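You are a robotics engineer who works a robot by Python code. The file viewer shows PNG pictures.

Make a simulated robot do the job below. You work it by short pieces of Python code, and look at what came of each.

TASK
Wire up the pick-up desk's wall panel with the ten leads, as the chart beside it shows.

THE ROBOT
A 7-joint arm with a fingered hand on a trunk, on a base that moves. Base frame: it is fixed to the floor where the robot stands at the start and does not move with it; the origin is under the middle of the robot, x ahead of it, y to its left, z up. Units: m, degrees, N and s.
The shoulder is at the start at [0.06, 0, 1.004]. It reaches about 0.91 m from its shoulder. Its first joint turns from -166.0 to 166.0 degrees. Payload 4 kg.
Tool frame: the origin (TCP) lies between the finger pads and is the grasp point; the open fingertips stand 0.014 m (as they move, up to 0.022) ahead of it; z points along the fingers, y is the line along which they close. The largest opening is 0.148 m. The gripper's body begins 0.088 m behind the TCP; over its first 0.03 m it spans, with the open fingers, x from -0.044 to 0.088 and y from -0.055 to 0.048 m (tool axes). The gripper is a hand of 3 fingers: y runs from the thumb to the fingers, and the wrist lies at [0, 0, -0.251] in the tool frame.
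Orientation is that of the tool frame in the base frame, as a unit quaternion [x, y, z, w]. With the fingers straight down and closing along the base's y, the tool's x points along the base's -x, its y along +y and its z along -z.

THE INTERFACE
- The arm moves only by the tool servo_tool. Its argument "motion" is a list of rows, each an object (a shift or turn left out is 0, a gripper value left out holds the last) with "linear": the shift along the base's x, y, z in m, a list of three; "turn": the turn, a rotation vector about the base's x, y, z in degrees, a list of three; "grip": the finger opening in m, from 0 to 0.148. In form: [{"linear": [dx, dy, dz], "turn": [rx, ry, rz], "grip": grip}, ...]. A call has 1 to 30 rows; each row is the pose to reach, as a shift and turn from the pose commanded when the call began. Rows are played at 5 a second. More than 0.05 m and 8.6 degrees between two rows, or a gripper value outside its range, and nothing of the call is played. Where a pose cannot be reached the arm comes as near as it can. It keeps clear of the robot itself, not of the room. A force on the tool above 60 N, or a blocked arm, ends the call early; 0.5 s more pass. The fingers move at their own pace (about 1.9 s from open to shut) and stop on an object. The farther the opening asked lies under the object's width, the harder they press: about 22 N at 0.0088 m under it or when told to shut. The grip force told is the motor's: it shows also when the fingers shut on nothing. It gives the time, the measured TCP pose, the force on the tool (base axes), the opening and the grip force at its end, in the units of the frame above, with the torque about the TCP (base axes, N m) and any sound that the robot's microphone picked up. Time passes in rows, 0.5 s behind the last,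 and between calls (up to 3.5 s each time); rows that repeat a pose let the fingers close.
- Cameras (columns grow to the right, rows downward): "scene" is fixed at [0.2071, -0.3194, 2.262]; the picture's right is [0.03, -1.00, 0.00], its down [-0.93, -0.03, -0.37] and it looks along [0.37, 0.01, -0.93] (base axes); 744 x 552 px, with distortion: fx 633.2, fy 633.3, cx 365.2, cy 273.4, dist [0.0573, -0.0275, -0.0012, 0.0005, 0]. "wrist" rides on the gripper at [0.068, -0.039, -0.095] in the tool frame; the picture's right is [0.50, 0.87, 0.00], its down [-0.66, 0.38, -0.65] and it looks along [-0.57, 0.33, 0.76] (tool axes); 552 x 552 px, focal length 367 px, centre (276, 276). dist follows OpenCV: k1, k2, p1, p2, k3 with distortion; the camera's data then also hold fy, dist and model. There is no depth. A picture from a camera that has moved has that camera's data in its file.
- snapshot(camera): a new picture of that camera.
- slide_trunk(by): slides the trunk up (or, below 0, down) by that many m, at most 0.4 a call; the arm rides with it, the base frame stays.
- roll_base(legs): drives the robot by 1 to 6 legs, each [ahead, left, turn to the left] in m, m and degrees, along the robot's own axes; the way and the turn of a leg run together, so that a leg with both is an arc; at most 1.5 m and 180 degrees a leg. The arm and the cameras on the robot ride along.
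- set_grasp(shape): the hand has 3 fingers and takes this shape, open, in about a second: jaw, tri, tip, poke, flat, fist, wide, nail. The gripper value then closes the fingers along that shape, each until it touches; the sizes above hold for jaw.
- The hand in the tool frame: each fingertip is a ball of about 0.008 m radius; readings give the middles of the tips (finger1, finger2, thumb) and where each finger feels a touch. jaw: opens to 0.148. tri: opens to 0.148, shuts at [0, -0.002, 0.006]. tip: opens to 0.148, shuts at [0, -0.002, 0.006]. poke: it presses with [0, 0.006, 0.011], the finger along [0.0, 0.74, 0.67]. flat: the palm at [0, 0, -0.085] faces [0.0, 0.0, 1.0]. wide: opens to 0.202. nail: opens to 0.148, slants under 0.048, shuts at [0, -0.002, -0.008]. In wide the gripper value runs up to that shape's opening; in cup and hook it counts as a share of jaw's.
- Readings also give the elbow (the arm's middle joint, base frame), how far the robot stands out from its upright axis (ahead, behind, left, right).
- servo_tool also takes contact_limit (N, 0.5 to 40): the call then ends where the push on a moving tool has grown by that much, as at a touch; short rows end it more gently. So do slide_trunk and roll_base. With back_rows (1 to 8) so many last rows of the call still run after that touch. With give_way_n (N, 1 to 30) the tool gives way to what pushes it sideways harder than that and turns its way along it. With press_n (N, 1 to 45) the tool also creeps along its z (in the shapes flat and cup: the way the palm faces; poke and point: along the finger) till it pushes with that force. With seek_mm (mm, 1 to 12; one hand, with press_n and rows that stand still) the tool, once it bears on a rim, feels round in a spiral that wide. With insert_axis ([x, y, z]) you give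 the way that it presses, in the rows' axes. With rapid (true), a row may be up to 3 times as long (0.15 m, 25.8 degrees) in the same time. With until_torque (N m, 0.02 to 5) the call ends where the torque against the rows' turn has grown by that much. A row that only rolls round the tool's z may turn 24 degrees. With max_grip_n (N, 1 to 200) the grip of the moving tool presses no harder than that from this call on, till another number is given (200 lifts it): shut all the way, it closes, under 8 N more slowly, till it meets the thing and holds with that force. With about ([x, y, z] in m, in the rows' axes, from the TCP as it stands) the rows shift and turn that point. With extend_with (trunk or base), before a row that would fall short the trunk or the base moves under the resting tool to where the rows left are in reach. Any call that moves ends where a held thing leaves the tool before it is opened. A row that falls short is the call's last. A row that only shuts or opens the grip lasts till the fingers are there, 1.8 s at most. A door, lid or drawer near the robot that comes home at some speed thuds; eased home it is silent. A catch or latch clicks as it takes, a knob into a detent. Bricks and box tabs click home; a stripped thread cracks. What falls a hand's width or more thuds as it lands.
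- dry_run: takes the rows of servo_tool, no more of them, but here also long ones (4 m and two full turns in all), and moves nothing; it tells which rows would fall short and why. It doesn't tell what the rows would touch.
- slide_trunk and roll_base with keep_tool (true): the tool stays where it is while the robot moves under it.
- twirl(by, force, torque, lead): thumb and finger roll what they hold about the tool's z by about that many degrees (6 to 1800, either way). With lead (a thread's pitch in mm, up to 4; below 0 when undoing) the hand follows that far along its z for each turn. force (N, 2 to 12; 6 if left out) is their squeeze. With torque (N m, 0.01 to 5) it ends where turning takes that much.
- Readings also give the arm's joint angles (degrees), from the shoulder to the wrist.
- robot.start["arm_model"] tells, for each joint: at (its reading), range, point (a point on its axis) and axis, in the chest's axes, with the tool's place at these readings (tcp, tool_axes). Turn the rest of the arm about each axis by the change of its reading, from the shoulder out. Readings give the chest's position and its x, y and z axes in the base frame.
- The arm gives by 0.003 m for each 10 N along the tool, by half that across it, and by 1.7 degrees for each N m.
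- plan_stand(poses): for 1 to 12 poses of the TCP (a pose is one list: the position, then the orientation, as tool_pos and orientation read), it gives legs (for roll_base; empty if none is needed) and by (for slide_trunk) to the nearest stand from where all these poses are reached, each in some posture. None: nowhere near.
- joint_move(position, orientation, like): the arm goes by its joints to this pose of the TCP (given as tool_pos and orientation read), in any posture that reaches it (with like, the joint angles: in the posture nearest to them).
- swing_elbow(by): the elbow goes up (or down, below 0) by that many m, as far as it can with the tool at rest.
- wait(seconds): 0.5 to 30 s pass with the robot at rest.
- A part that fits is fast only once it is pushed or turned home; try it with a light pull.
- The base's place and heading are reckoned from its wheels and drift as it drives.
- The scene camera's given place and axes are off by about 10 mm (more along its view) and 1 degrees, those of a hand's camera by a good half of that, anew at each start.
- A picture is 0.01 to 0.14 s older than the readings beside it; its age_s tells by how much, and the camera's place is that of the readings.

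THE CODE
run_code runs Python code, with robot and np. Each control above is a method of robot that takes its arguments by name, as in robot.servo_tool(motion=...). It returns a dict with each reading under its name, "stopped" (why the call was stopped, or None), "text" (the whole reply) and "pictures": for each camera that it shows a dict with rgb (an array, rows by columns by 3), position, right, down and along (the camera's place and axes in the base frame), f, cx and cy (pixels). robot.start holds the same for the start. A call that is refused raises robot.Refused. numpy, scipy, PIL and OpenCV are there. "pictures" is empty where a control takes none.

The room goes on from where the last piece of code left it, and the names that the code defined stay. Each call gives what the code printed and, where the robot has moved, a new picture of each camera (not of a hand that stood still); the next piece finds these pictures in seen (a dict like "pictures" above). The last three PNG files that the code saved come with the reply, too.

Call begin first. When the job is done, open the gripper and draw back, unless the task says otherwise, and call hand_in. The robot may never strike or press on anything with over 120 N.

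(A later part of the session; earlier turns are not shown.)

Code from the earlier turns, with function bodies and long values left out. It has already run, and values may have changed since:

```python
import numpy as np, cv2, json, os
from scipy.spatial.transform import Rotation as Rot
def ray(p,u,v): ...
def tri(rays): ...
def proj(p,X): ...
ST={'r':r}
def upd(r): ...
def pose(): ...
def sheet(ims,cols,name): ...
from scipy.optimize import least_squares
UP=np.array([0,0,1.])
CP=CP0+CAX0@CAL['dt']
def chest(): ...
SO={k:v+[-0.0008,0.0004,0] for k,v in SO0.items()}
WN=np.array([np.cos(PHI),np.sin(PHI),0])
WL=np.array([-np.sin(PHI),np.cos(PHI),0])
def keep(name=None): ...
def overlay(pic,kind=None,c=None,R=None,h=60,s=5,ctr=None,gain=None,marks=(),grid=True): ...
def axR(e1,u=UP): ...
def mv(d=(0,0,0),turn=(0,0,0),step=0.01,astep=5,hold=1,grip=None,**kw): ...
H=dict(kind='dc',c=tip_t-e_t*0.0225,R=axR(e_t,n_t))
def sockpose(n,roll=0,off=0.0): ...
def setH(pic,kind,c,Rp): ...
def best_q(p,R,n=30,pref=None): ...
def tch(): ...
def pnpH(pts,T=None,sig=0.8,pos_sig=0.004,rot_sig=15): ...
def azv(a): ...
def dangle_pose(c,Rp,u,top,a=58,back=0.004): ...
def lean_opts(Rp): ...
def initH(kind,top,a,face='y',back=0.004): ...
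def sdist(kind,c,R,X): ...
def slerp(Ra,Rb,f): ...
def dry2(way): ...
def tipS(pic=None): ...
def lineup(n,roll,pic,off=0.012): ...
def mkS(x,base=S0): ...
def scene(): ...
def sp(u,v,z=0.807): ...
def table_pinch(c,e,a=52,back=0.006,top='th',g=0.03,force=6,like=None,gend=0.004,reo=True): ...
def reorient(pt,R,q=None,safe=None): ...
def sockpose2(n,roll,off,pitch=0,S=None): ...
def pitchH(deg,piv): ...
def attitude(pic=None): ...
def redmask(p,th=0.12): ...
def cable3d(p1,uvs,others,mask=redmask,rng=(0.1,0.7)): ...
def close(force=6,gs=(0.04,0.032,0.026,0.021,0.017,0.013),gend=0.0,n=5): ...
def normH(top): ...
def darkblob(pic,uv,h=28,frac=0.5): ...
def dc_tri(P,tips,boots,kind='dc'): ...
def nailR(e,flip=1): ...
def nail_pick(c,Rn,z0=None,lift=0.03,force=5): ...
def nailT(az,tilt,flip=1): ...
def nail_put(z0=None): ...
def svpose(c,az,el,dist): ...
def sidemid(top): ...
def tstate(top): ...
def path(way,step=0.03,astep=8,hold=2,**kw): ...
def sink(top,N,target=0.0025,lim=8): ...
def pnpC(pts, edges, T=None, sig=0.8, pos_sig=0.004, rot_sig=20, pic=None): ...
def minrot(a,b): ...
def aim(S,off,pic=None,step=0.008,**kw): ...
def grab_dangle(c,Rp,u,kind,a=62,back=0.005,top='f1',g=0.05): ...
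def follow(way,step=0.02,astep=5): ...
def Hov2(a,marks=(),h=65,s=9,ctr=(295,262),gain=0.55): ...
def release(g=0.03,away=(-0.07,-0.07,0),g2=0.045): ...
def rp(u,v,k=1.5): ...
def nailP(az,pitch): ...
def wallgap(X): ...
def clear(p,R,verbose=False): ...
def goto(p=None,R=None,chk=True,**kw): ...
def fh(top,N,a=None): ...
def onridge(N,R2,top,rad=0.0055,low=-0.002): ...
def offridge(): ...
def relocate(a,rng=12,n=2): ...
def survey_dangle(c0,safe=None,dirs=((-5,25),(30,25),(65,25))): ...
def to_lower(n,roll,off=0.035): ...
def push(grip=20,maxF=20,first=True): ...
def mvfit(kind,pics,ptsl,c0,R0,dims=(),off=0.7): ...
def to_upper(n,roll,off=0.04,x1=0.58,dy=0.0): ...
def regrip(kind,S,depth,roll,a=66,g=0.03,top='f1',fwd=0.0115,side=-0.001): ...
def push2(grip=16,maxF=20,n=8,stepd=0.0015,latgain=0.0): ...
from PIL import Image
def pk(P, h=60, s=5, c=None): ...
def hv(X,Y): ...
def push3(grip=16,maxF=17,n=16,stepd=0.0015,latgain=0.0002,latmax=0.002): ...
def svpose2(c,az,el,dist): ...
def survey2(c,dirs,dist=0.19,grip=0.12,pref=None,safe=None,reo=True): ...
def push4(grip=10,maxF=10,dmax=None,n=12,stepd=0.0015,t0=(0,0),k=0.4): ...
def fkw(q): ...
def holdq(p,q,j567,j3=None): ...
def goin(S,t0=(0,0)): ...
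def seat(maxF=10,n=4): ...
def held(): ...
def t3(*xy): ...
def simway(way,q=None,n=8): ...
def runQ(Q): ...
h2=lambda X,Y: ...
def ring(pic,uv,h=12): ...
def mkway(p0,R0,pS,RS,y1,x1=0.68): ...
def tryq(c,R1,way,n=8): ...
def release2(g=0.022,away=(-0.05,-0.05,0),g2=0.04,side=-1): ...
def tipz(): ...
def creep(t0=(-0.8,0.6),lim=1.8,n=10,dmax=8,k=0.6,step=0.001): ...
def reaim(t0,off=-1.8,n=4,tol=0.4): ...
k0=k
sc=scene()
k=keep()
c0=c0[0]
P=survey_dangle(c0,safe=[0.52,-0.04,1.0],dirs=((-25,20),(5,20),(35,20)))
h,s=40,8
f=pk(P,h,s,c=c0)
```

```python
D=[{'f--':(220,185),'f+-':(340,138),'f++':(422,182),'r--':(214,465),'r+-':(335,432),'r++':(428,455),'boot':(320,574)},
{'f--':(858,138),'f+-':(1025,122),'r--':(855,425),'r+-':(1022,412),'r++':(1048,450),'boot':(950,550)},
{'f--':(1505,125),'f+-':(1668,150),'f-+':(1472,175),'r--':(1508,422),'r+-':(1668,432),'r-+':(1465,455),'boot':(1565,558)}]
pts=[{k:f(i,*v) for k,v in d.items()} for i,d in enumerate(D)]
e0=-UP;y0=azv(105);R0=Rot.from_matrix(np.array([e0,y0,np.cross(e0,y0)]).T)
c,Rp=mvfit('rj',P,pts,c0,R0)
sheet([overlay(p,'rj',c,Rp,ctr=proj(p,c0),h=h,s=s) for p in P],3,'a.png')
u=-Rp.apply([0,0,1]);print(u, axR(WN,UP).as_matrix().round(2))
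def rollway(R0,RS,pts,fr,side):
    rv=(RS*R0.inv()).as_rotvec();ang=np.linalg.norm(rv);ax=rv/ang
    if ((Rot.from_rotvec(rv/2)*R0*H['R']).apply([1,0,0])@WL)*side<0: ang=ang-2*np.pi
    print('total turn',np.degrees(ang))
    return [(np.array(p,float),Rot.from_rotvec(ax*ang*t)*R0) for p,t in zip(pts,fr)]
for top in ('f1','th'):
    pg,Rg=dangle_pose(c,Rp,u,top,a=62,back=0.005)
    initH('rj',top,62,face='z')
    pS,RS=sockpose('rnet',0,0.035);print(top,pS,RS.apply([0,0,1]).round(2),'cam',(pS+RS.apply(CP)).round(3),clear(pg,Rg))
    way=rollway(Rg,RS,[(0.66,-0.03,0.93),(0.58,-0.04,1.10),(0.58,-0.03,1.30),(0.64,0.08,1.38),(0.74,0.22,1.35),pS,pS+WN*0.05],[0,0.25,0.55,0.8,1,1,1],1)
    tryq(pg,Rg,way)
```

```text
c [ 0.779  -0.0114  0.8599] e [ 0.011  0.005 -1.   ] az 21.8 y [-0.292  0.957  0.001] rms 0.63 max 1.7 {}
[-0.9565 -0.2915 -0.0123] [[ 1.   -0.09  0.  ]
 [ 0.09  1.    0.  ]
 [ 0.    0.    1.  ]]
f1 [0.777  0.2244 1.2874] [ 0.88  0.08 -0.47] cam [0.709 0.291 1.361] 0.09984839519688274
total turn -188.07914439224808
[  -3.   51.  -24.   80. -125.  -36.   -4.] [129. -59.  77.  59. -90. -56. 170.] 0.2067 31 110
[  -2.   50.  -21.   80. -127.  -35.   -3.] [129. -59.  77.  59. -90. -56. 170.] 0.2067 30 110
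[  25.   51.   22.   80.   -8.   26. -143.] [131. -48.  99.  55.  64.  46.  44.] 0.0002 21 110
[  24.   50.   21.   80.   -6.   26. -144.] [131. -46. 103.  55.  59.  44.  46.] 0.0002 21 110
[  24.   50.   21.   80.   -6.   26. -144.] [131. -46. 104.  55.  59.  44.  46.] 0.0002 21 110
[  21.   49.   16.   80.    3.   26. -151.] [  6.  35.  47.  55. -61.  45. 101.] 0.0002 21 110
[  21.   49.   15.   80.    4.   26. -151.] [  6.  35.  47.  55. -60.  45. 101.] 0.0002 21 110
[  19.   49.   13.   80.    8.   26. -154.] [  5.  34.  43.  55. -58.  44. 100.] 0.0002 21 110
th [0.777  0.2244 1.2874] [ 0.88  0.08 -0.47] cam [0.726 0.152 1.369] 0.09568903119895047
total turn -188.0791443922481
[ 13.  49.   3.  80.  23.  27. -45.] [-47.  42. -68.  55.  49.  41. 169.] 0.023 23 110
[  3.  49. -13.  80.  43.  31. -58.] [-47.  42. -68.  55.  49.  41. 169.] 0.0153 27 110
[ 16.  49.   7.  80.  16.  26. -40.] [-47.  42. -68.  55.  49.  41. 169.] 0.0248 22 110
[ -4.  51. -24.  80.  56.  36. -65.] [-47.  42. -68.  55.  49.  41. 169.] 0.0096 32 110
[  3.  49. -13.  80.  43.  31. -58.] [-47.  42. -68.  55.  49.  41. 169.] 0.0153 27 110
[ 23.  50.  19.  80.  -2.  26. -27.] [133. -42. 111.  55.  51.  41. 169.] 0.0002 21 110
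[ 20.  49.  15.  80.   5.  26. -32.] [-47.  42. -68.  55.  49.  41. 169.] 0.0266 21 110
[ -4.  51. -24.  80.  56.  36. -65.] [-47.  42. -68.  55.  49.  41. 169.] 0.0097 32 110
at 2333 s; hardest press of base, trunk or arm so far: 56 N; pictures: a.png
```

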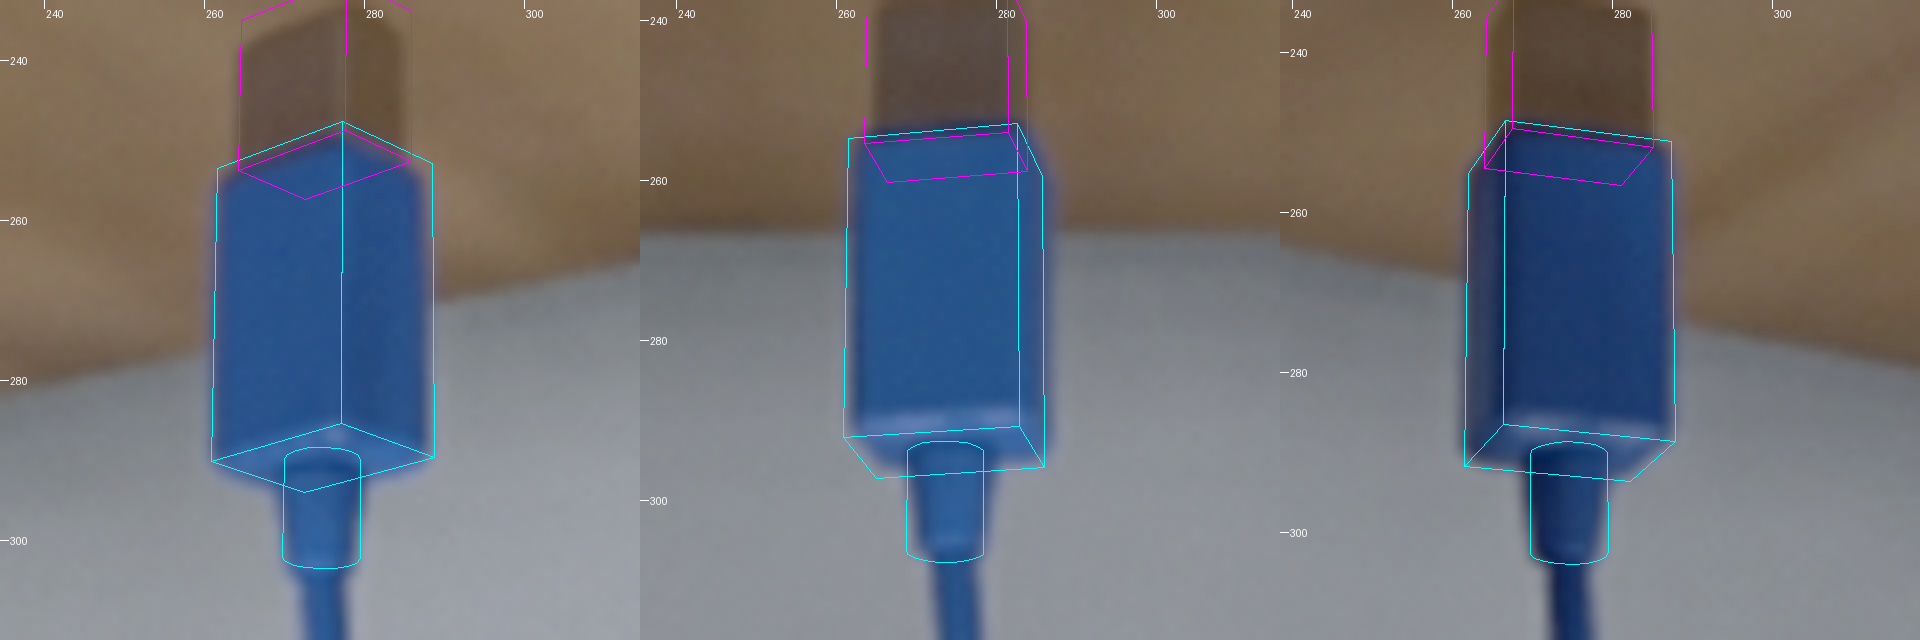

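```python
a=grab_dangle(c,Rp,u,'rj',a=62,back=0.005,top='f1',g=0.05)
print(H['c'],H['R'].as_matrix().round(2))
Hov2(a,h=90,s=6).save('a.png')
```

```text
every row is in reach
stop None pos [0.775, -0.0121, 0.8687] q [-0.387, 0.888, -0.026, 0.248] F [-0.4, 0.2, 0.6] gap 0.0499 gf 0.1 J [32.7, 53.4, 34.9, 80.9, -28.3, 27.6, -128.7]
[0.0024 0.0002 0.0091] [[ 0.41 -0.5  -0.76]
 [ 0.23  0.87 -0.44]
 [ 0.88  0.    0.47]]
at 2338 s; hardest press of base, trunk or arm so far: 56 N; pictures: scene, wrist, a.png
```

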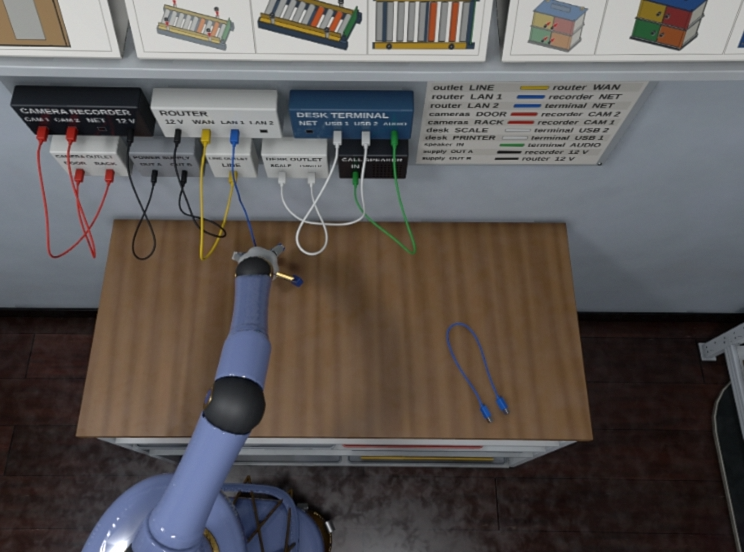

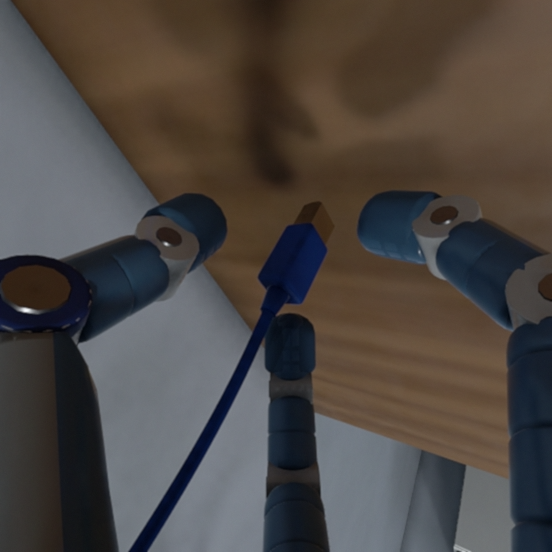

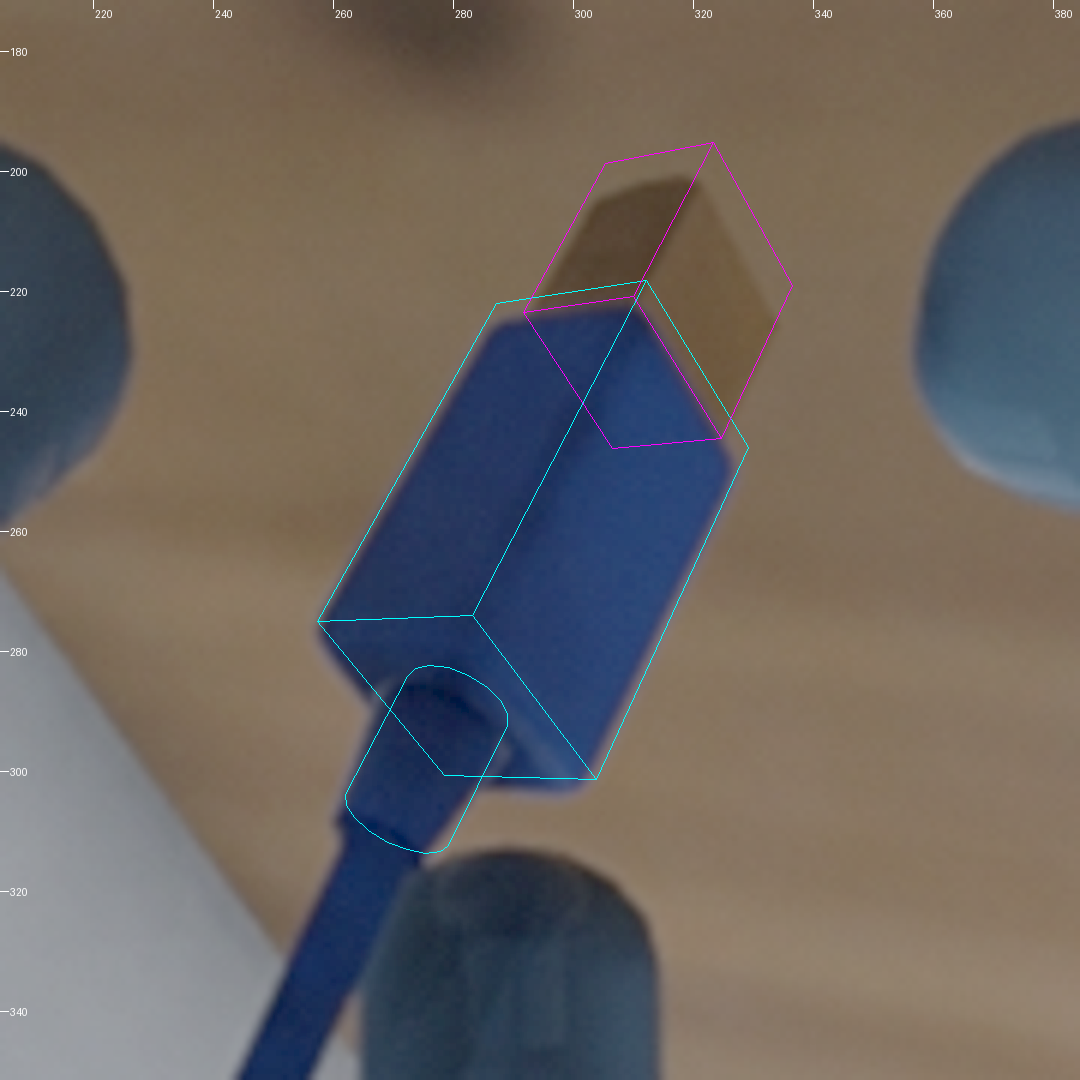

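```python
e=Rp.apply([1,0,0]);mv(u*0.005+e*0.0005,step=0.003,grip=0.04,hold=2)
close(7)
a=keep();setH(a,'rj',c,Rp)
print([(H['R'].inv().apply(t-H['c'])*1000).round(1).tolist() for t in tch()])
Hov2(a).save('a.png')
```

```text
tips [[0.0072, 0.0046, 0.0024], [-0.0121, 0.0083, 0.005], [-0.0002, -0.0157, 0.005]] touch [[0.002, 0.0038, 0.0084], [-0.0099, 0.0025, 0.0051], [-0.0029, -0.0106, 0.0057]] gap 0.0182 gf 6.5 F [0.0, -0.4, 0.8] [-0.08, 0.03, 0.03] stop None
[[0.9, 3.0, -9.0], [-7.2, 7.8, -0.9], [-6.8, -7.0, -0.2]]
at 2342 s; hardest press of base, trunk or arm so far: 56 N; pictures: scene, wrist, a.png
```

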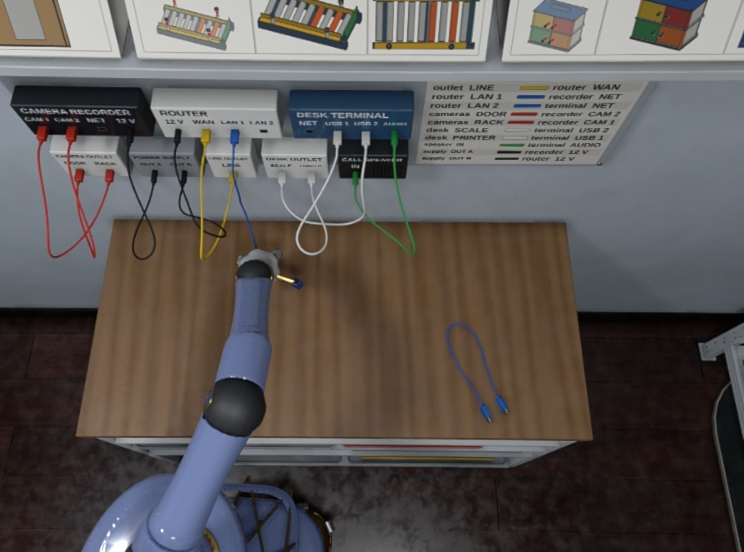

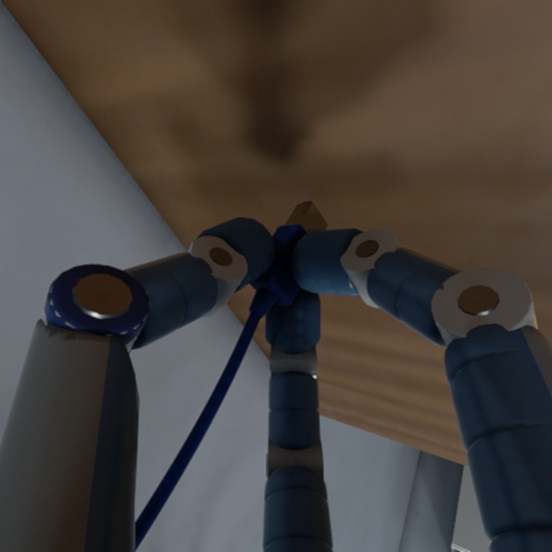

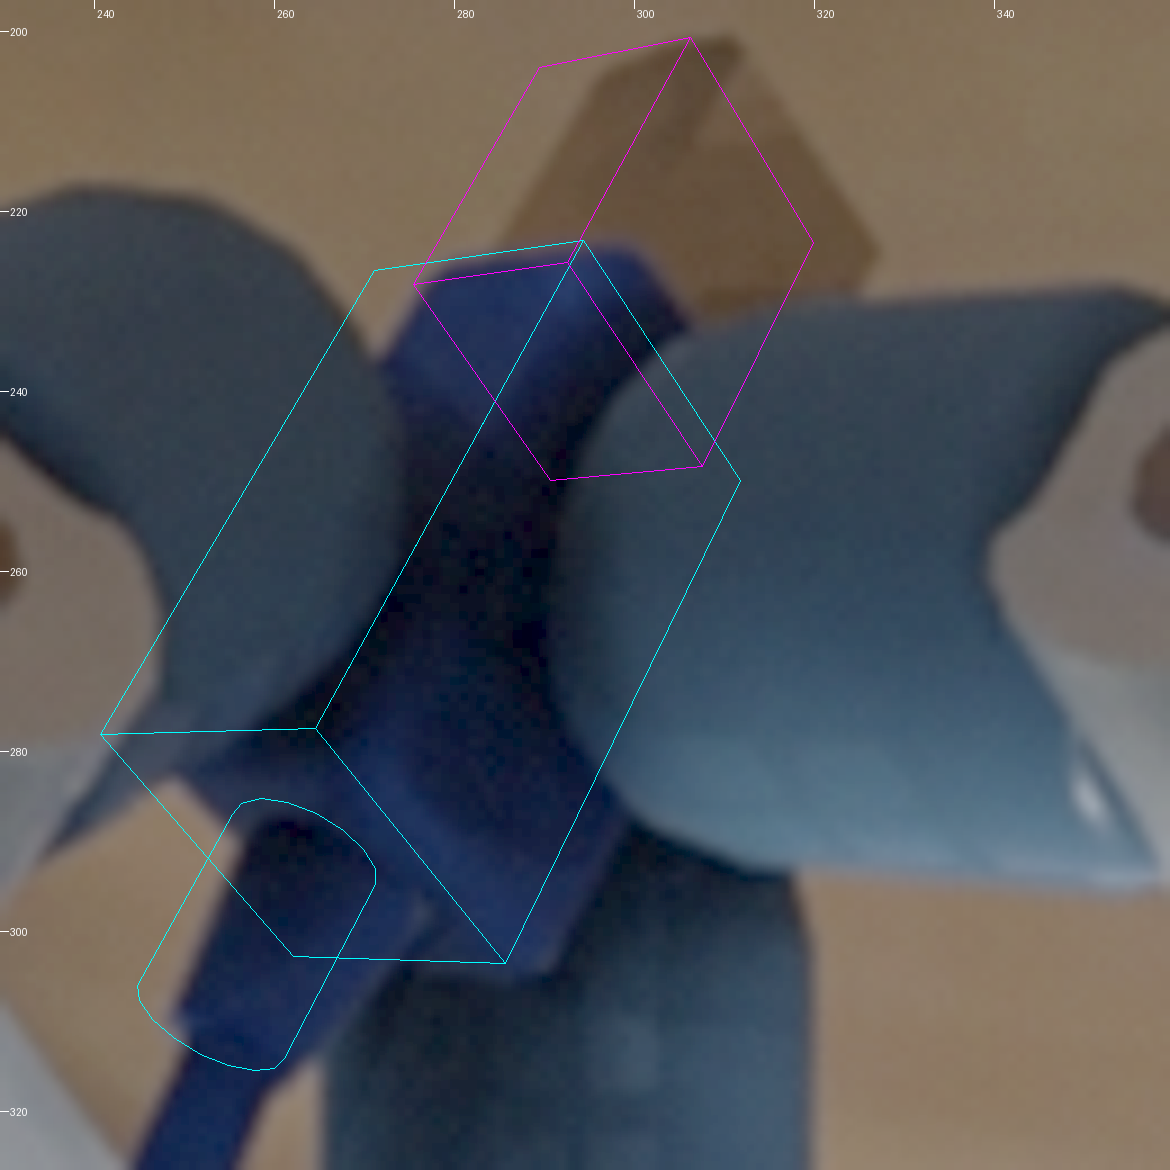

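```python
pnpH({'n--':hv(738,42),'n-+':hv(603,78),'n+-':hv(880,250),'f--':hv(630,248),'f-+':hv(435,268),'r-+':hv(175,778),'r+-':hv(548,970),'boot':hv(232,1048)})
Hov2(a).save('a.png')
p0,R0=pose();pS,RS=sockpose('rnet',180,0.035);print(pS,RS.apply([0,0,1]))
way=rollway(R0,RS,[(0.66,-0.035,0.92),(0.59,-0.04,1.08),(0.59,-0.02,1.28),(0.64,0.08,1.38),(0.73,0.22,1.35),pS,pS+WN*0.05],[0,0.25,0.55,0.8,1,1,1],1)
simway(way);print(dry2(way))
```

```text
dx [ 1.9  1.3 -1.7 -3.6  5.3 -3. ] sd [0.3 0.2 0.4 1.5 0.7 0.6] res [ 0.2  0.9 -0.8 -0.5  0.2 -0.7 -0.3  0.2  1.   0.7 -2.8 -2.9 -0.5  0.3  2.   0.4 -0.7 -0.9 -0. ]
c [-0.0018 -0.0017  0.0101] e [0.5037 0.2244 0.8342] y [-0.428   0.9036  0.0154] contacts [array([ 1.7,  3.3, -5.8]), array([-7.3,  7.2,  1.7]), array([-6.2, -7.6,  1.6])]
[0.776  0.2237 1.2882] [ 0.832   0.0629 -0.5512]
total turn -193.209323576177
[ 0.66  -0.035  0.92 ] [  51.   35.   44.  108.  -24.   21. -132.] err 0.0001 min|J6| 21 clear 0.15
[ 0.59 -0.04  1.08] [  90.   18.   74.  111.   17.   40. -122.] err 0.0001 min|J6| 23 clear 0.271
[ 0.59 -0.02  1.28] [110. -14.  67.  95.  62.  75. -83.] err 0.0 min|J6| 44 clear 0.315
[0.64 0.08 1.38] [110. -31.  62.  80.  74.  75. -17.] err 0.0 min|J6| 74 clear 0.315
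[0.73 0.22 1.35] [120. -50.  69.  61.  77.  70.  46.] err 0.0001 min|J6| 69 clear 0.157
[0.776 0.224 1.288] [123. -55.  75.  63.  81.  63.  44.] err 0.0002 min|J6| 63 clear 0.089
[0.826 0.228 1.288] [137. -57.  79.  44.  83.  64.  53.] err 0.0001 min|J6| 63 clear 0.039
would fall short: row 17, 18, 19, 20, 21, 22 (row 17: joint 1 at its end (1 is at the shoulder); short by 0.037 m and 226.0 degrees; another posture of the arm reaches the last pose; with extend_with the robot looks for a place from which the rows are in reach)
at 2342 s; hardest press of base, trunk or arm so far: 56 N; pictures: scene, wrist, a.png
```

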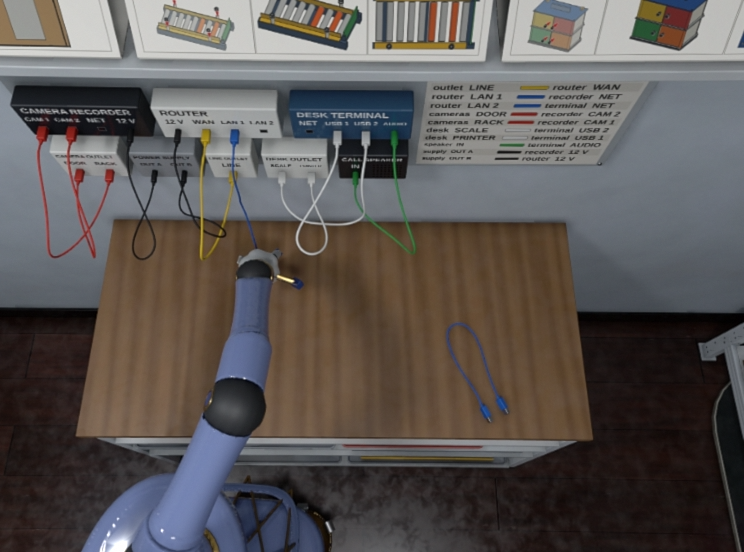

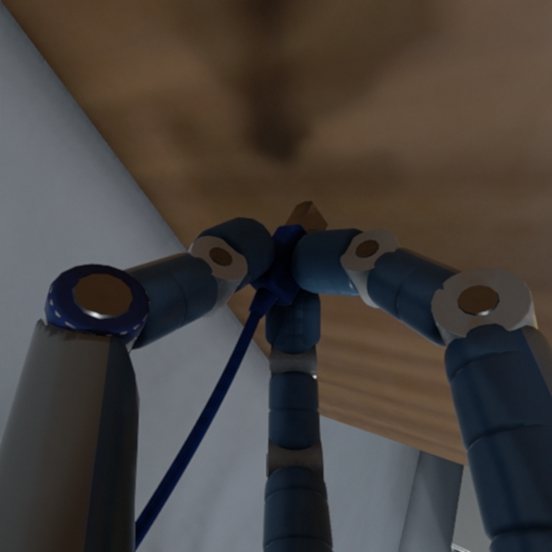

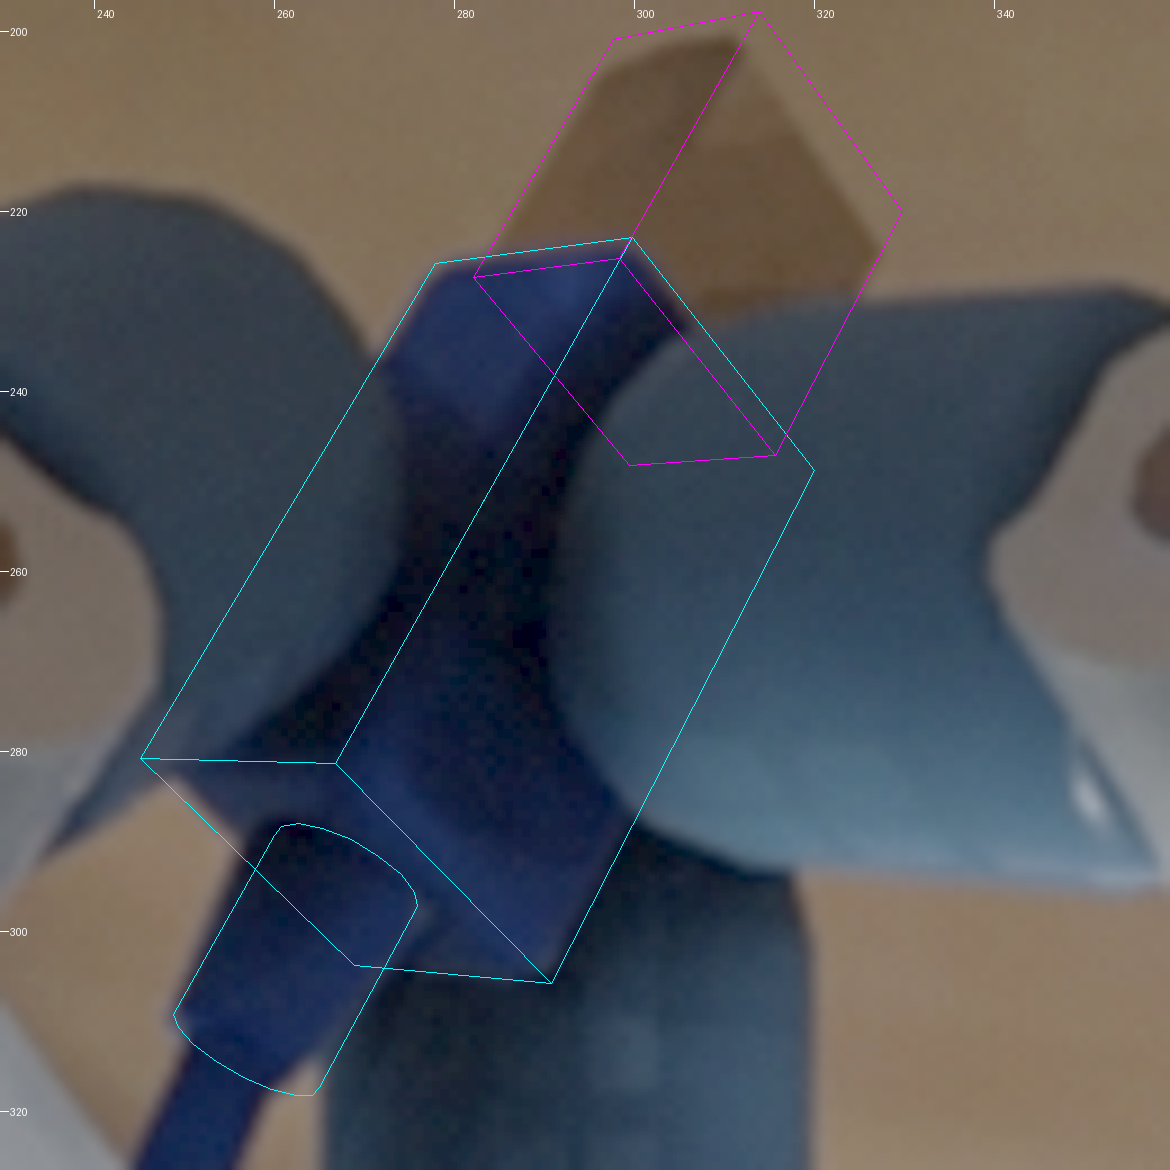

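```python
def ik3(p,R,q0,j3):
    q=np.array(q0,float);q[2]=j3;idx=[0,1,3,4,5,6]
    def f(x):
        qq=q.copy();qq[idx]=x;X,M,_=fkw(qq);return np.r_[(X-p)*1000,(M*R.inv()).as_rotvec(degrees=True)*3]
    s=least_squares(f,q[idx]);q[idx]=s.x;return q,np.abs(s.fun).max()
def planQ(way,j3s,sub=2):
    q=np.array(ST['r']['joint angles']);pa,Ra=pose();ja=q[2];Q=[]
    for (p,R),j in zip(way,j3s):
        for t in np.linspace(1/(2*sub),1,2*sub):
            q,er=ik3(pa+(p-pa)*t,slerp(Ra,R,t),q,ja+(j-ja)*t)
            if round(t*2*sub)%2==0: Q.append(q.copy());print((pa+(p-pa)*t).round(3),q.round(0),round(er,2),'elbow',fkw(q)[2][3].round(2))
        pa,Ra,ja=p,R,j
    return Q
Q=planQ(way,[10,0,0,0,0,0,0]);print(chest()[0])
```

```text
[ 0.715 -0.024  0.894] [  30.   40.   22.   96.    1.   21. -151.] 0.0 elbow [ 0.34 -0.06  1.3 ]
[ 0.66  -0.035  0.92 ] [  25.   28.   10.  108.   29.   22. -176.] 0.0 elbow [ 0.3  -0.03  1.35]
[ 0.625 -0.038  1.   ] [  26.   17.    5.  110.   38.   36. -162.] 0.0 elbow [ 0.24 -0.01  1.38]
[ 0.59 -0.04  1.08] [  27.    7.    0.  111.   43.   49. -143.] 0.0 elbow [0.19 0.01 1.4 ]
[ 0.59 -0.03  1.18] [  29.    1.    0.  104.   45.   58. -110.] 0.0 elbow [0.15 0.02 1.4 ]
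[ 0.59 -0.02  1.28] [ 29.  -4.   0.  95.  46.  63. -74.] 0.0 elbow [0.13 0.03 1.41]
[0.615 0.03  1.33 ] [ 18.  -6.   0.  90.  39.  54. -36.] 0.0 elbow [0.12 0.04 1.41]
[0.64 0.08 1.38] [ 5. -4.  0. 80. 21. 49.  9.] 0.0 elbow [0.13 0.04 1.41]
[0.685 0.15  1.365] [-10.   4.   0.  75.  -2.  44.  51.] 0.0 elbow [0.17 0.05 1.4 ]
[0.73 0.22 1.35] [-20.  16.   0.  61. -20.  50.  87.] 0.0 elbow [0.24 0.09 1.38]
[0.753 0.222 1.319] [-19.  19.   0.  62. -20.  45.  88.] 0.0 elbow [0.25 0.09 1.37]
[0.776 0.224 1.288] [-18.  22.   0.  63. -21.  41.  89.] 0.0 elbow [0.27 0.1  1.36]
[0.801 0.226 1.288] [-18.  28.   0.  55. -19.  44.  87.] 0.0 elbow [0.3  0.1  1.35]
[0.826 0.228 1.288] [-17.  34.   0.  44. -17.  48.  84.] 0.0 elbow [0.33 0.11 1.32]
[0.057  0.0366 1.0668]
at 2342 s; hardest press of base, trunk or arm so far: 56 N; pictures: none, as the robot has not moved
```

```python
way=rollway(R0,RS,[(0.66,-0.035,0.92),(0.59,-0.04,1.08),(0.59,-0.02,1.28),(0.64,0.08,1.38),(0.73,0.22,1.35),pS],[0.14,0.35,0.6,0.85,1,1],1)
Q=planQ(way,[22,8,0,0,0,0])
upd(robot.servo_tool(motion=[{'grip':0.0}]*2,max_grip_n=8))
print(runQ(Q[:6]))
```

```text
total turn -193.209323576177
[ 0.715 -0.024  0.894] [  36.   42.   28.   96.    1.   22. -141.] 0.0 elbow [ 0.33 -0.08  1.3 ]
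[ 0.66  -0.035  0.92 ] [  38.   31.   22.  107.   32.   24. -158.] 0.0 elbow [ 0.29 -0.07  1.34]
[ 0.625 -0.038  1.   ] [  37.   18.   15.  111.   45.   36. -149.] 0.0 elbow [ 0.24 -0.03  1.38]
[ 0.59 -0.04  1.08] [  37.    7.    8.  114.   50.   48. -132.] 0.0 elbow [ 0.18 -0.    1.4 ]
[ 0.59 -0.03  1.18] [  34.   -1.    4.  107.   50.   56. -101.] 0.0 elbow [0.15 0.02 1.4 ]
[ 0.59 -0.02  1.28] [ 29.  -6.   0.  98.  47.  60. -66.] 0.0 elbow [0.12 0.04 1.41]
[0.615 0.03  1.33 ] [ 17.  -7.   0.  92.  38.  51. -26.] 0.0 elbow [0.11 0.04 1.41]
[0.64 0.08 1.38] [ 3. -5.  0. 81. 16. 47. 22.] 0.0 elbow [0.13 0.04 1.41]
[0.685 0.15  1.365] [-10.   4.   0.  75.  -5.  44.  58.] 0.0 elbow [0.17 0.05 1.4 ]
[0.73 0.22 1.35] [-20.  16.   0.  61. -20.  50.  87.] 0.0 elbow [0.24 0.09 1.38]
[0.753 0.222 1.319] [-19.  19.   0.  62. -20.  45.  88.] 0.0 elbow [0.25 0.09 1.37]
[0.776 0.224 1.288] [-18.  22.   0.  63. -21.  41.  89.] 0.0 elbow [0.27 0.1  1.36]
[36.9, 41.7, 29.9, 95.8, -1.9, 22.1, -138.7] None [[2.0, 4.8, 7.5], [-9.5, 2.4, 4.3], [-3.0, -10.7, 4.3]] [ 0.3  1.3 -0.2]
[39.9, 31.6, 24.8, 107.1, 28.3, 23.4, -155.4] None [[1.5, 1.1, 6.6], [-9.8, 1.1, 4.5], [-2.6, -11.6, 4.6]] [ 0.2 -0.1 -1.2]
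[38.2, 18.6, 15.9, 111.4, 44.6, 36.0, -148.9] None [[2.6, 1.0, 6.6], [-10.1, 1.7, 3.8], [-3.1, -10.7, 5.2]] [ 0.5  0.4 -0.6]
[41.3, 6.9, 12.8, 113.4, 49.1, 47.8, -131.1] None [[-9.7, 1.9, 4.5], [-2.4, -10.9, 5.3]] [-0.7 -0.  -0.7]
[40.9, -0.6, 10.9, 106.9, 50.1, 56.1, -100.5] None [[2.0, 0.1, 6.1], [-9.2, 2.2, 4.8], [-3.5, -11.2, 5.8]] [ 0.2  0.1 -1. ]
[28.6, -5.6, -0.2, 97.6, 47.2, 59.7, -65.5] None [[2.8, 1.4, 7.1], [-10.7, 2.4, 4.5], [-2.8, -11.3, 5.2]] [-0.7  0.1  0.2]
True
at 2350 s; hardest press of base, trunk or arm so far: 56 N; pictures: scene, wrist
```

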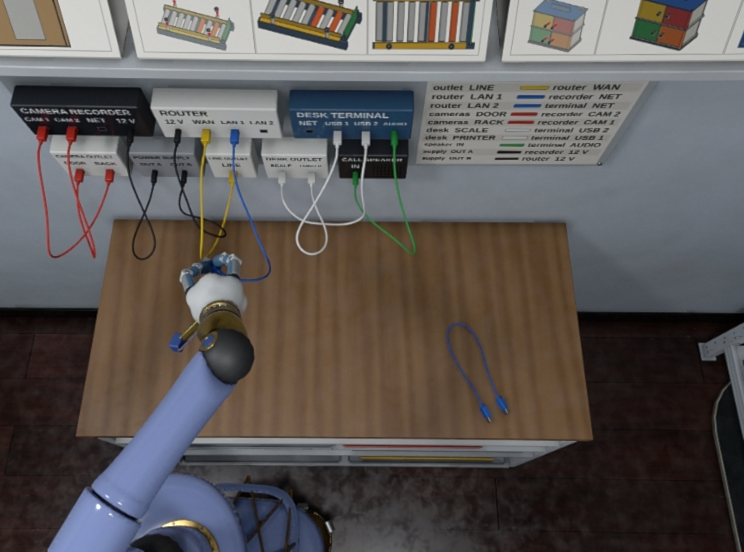

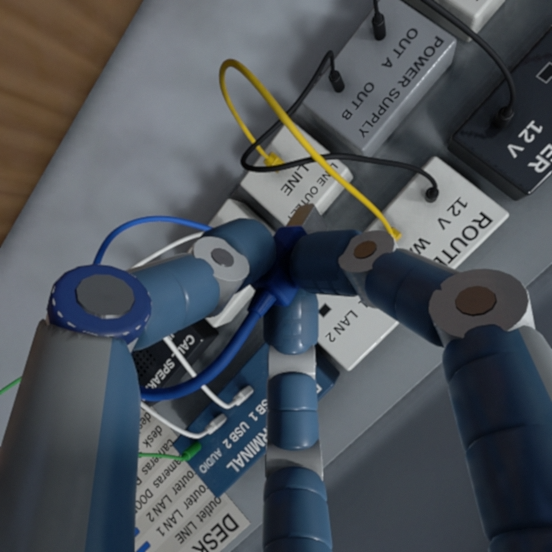

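```python
print(runQ(Q[6:10]))
a=keep()
Image.fromarray(scene()['rgb'][60:400,0:340]).resize((1190,1190),Image.BICUBIC).save('a.png')
```

```text
[18.8, -7.2, 1.7, 92.2, 37.7, 50.8, -25.8] None [[2.1, 0.7, 7.2], [-10.1, 1.8, 4.2], [-2.9, -11.1, 5.1]] [-0.5 -0.6 -0.7]
[9.6, -4.5, 5.7, 81.3, 17.2, 47.6, 21.1] None [[2.2, 0.9, 7.0], [-10.4, 1.8, 5.9], [-2.7, -11.7, 5.1]] [-0.1 -0.6  0.3]
[-10.0, 3.8, 0.4, 74.7, -4.9, 44.2, 58.0] None [[1.0, 1.9, 7.2], [-9.7, 1.8, 4.5], [-3.3, -10.9, 5.1]] [ 0.7 -0.1 -0.8]
[-20.5, 16.8, -0.5, 59.8, -19.4, 49.8, 87.3] None [[-9.7, 3.6, 5.1], [-2.1, -10.2, 5.5]] [-0.2  0.4 -1.2]
True
at 2354 s; hardest press of base, trunk or arm so far: 56 N; pictures: scene, wrist, a.png
```

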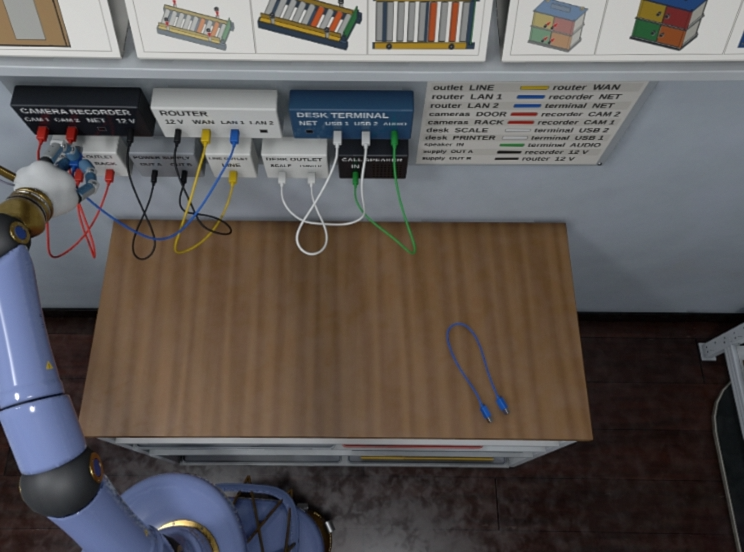

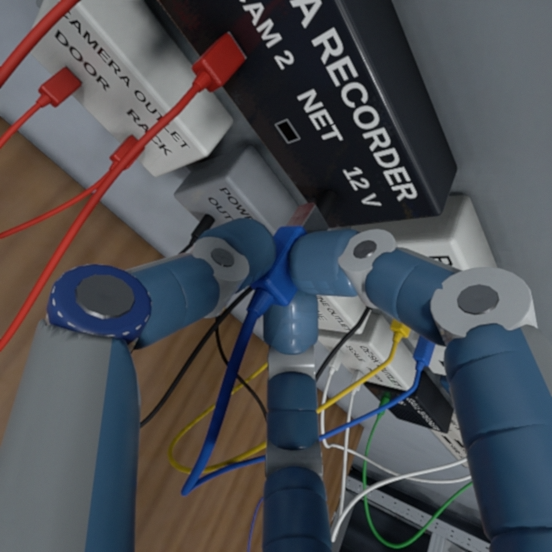

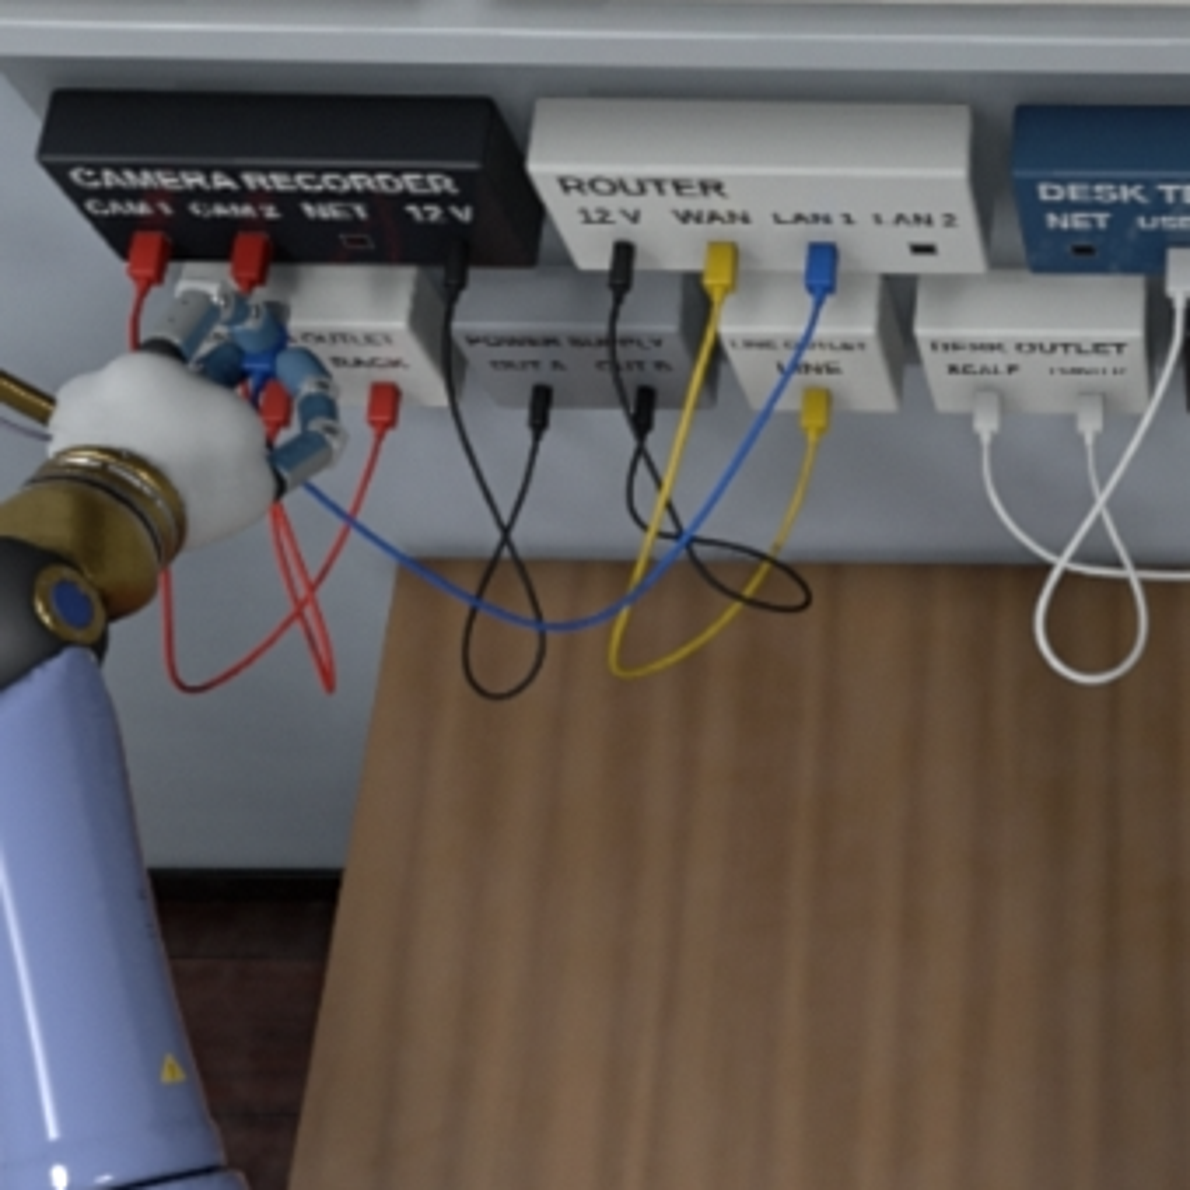

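```python
follow([(pS,RS)],step=0.012)
a=keep();relocate(a,12)
Hov2(a,marks=[SO['rnet']],ctr=(295,255)).save('a.png')
overlay(a,ctr=proj(a,SO['rnet']),h=50,s=10,marks=[SO['rnet']],gain=0.5).save('b.png');print(proj(a,SO['rnet']))
```

```text
[[0.8, 0.9, 6.0], [-10.2, 3.2, 4.5], [-2.6, -9.5, 5.2]] 7.8 0.0179 [-0.7  0.5 -0.1]
locate n,t,z [-0.06 -1.08 -1.09 -0.13] ncc 0.81 px 17801
locate n,t,z [ 0.01 -0.01 -0.04 -0.01] ncc 0.81 px 17769
[345.3368 152.1964]
at 2356 s; hardest press of base, trunk or arm so far: 56 N; pictures: scene, wrist, a.png, b.png
```

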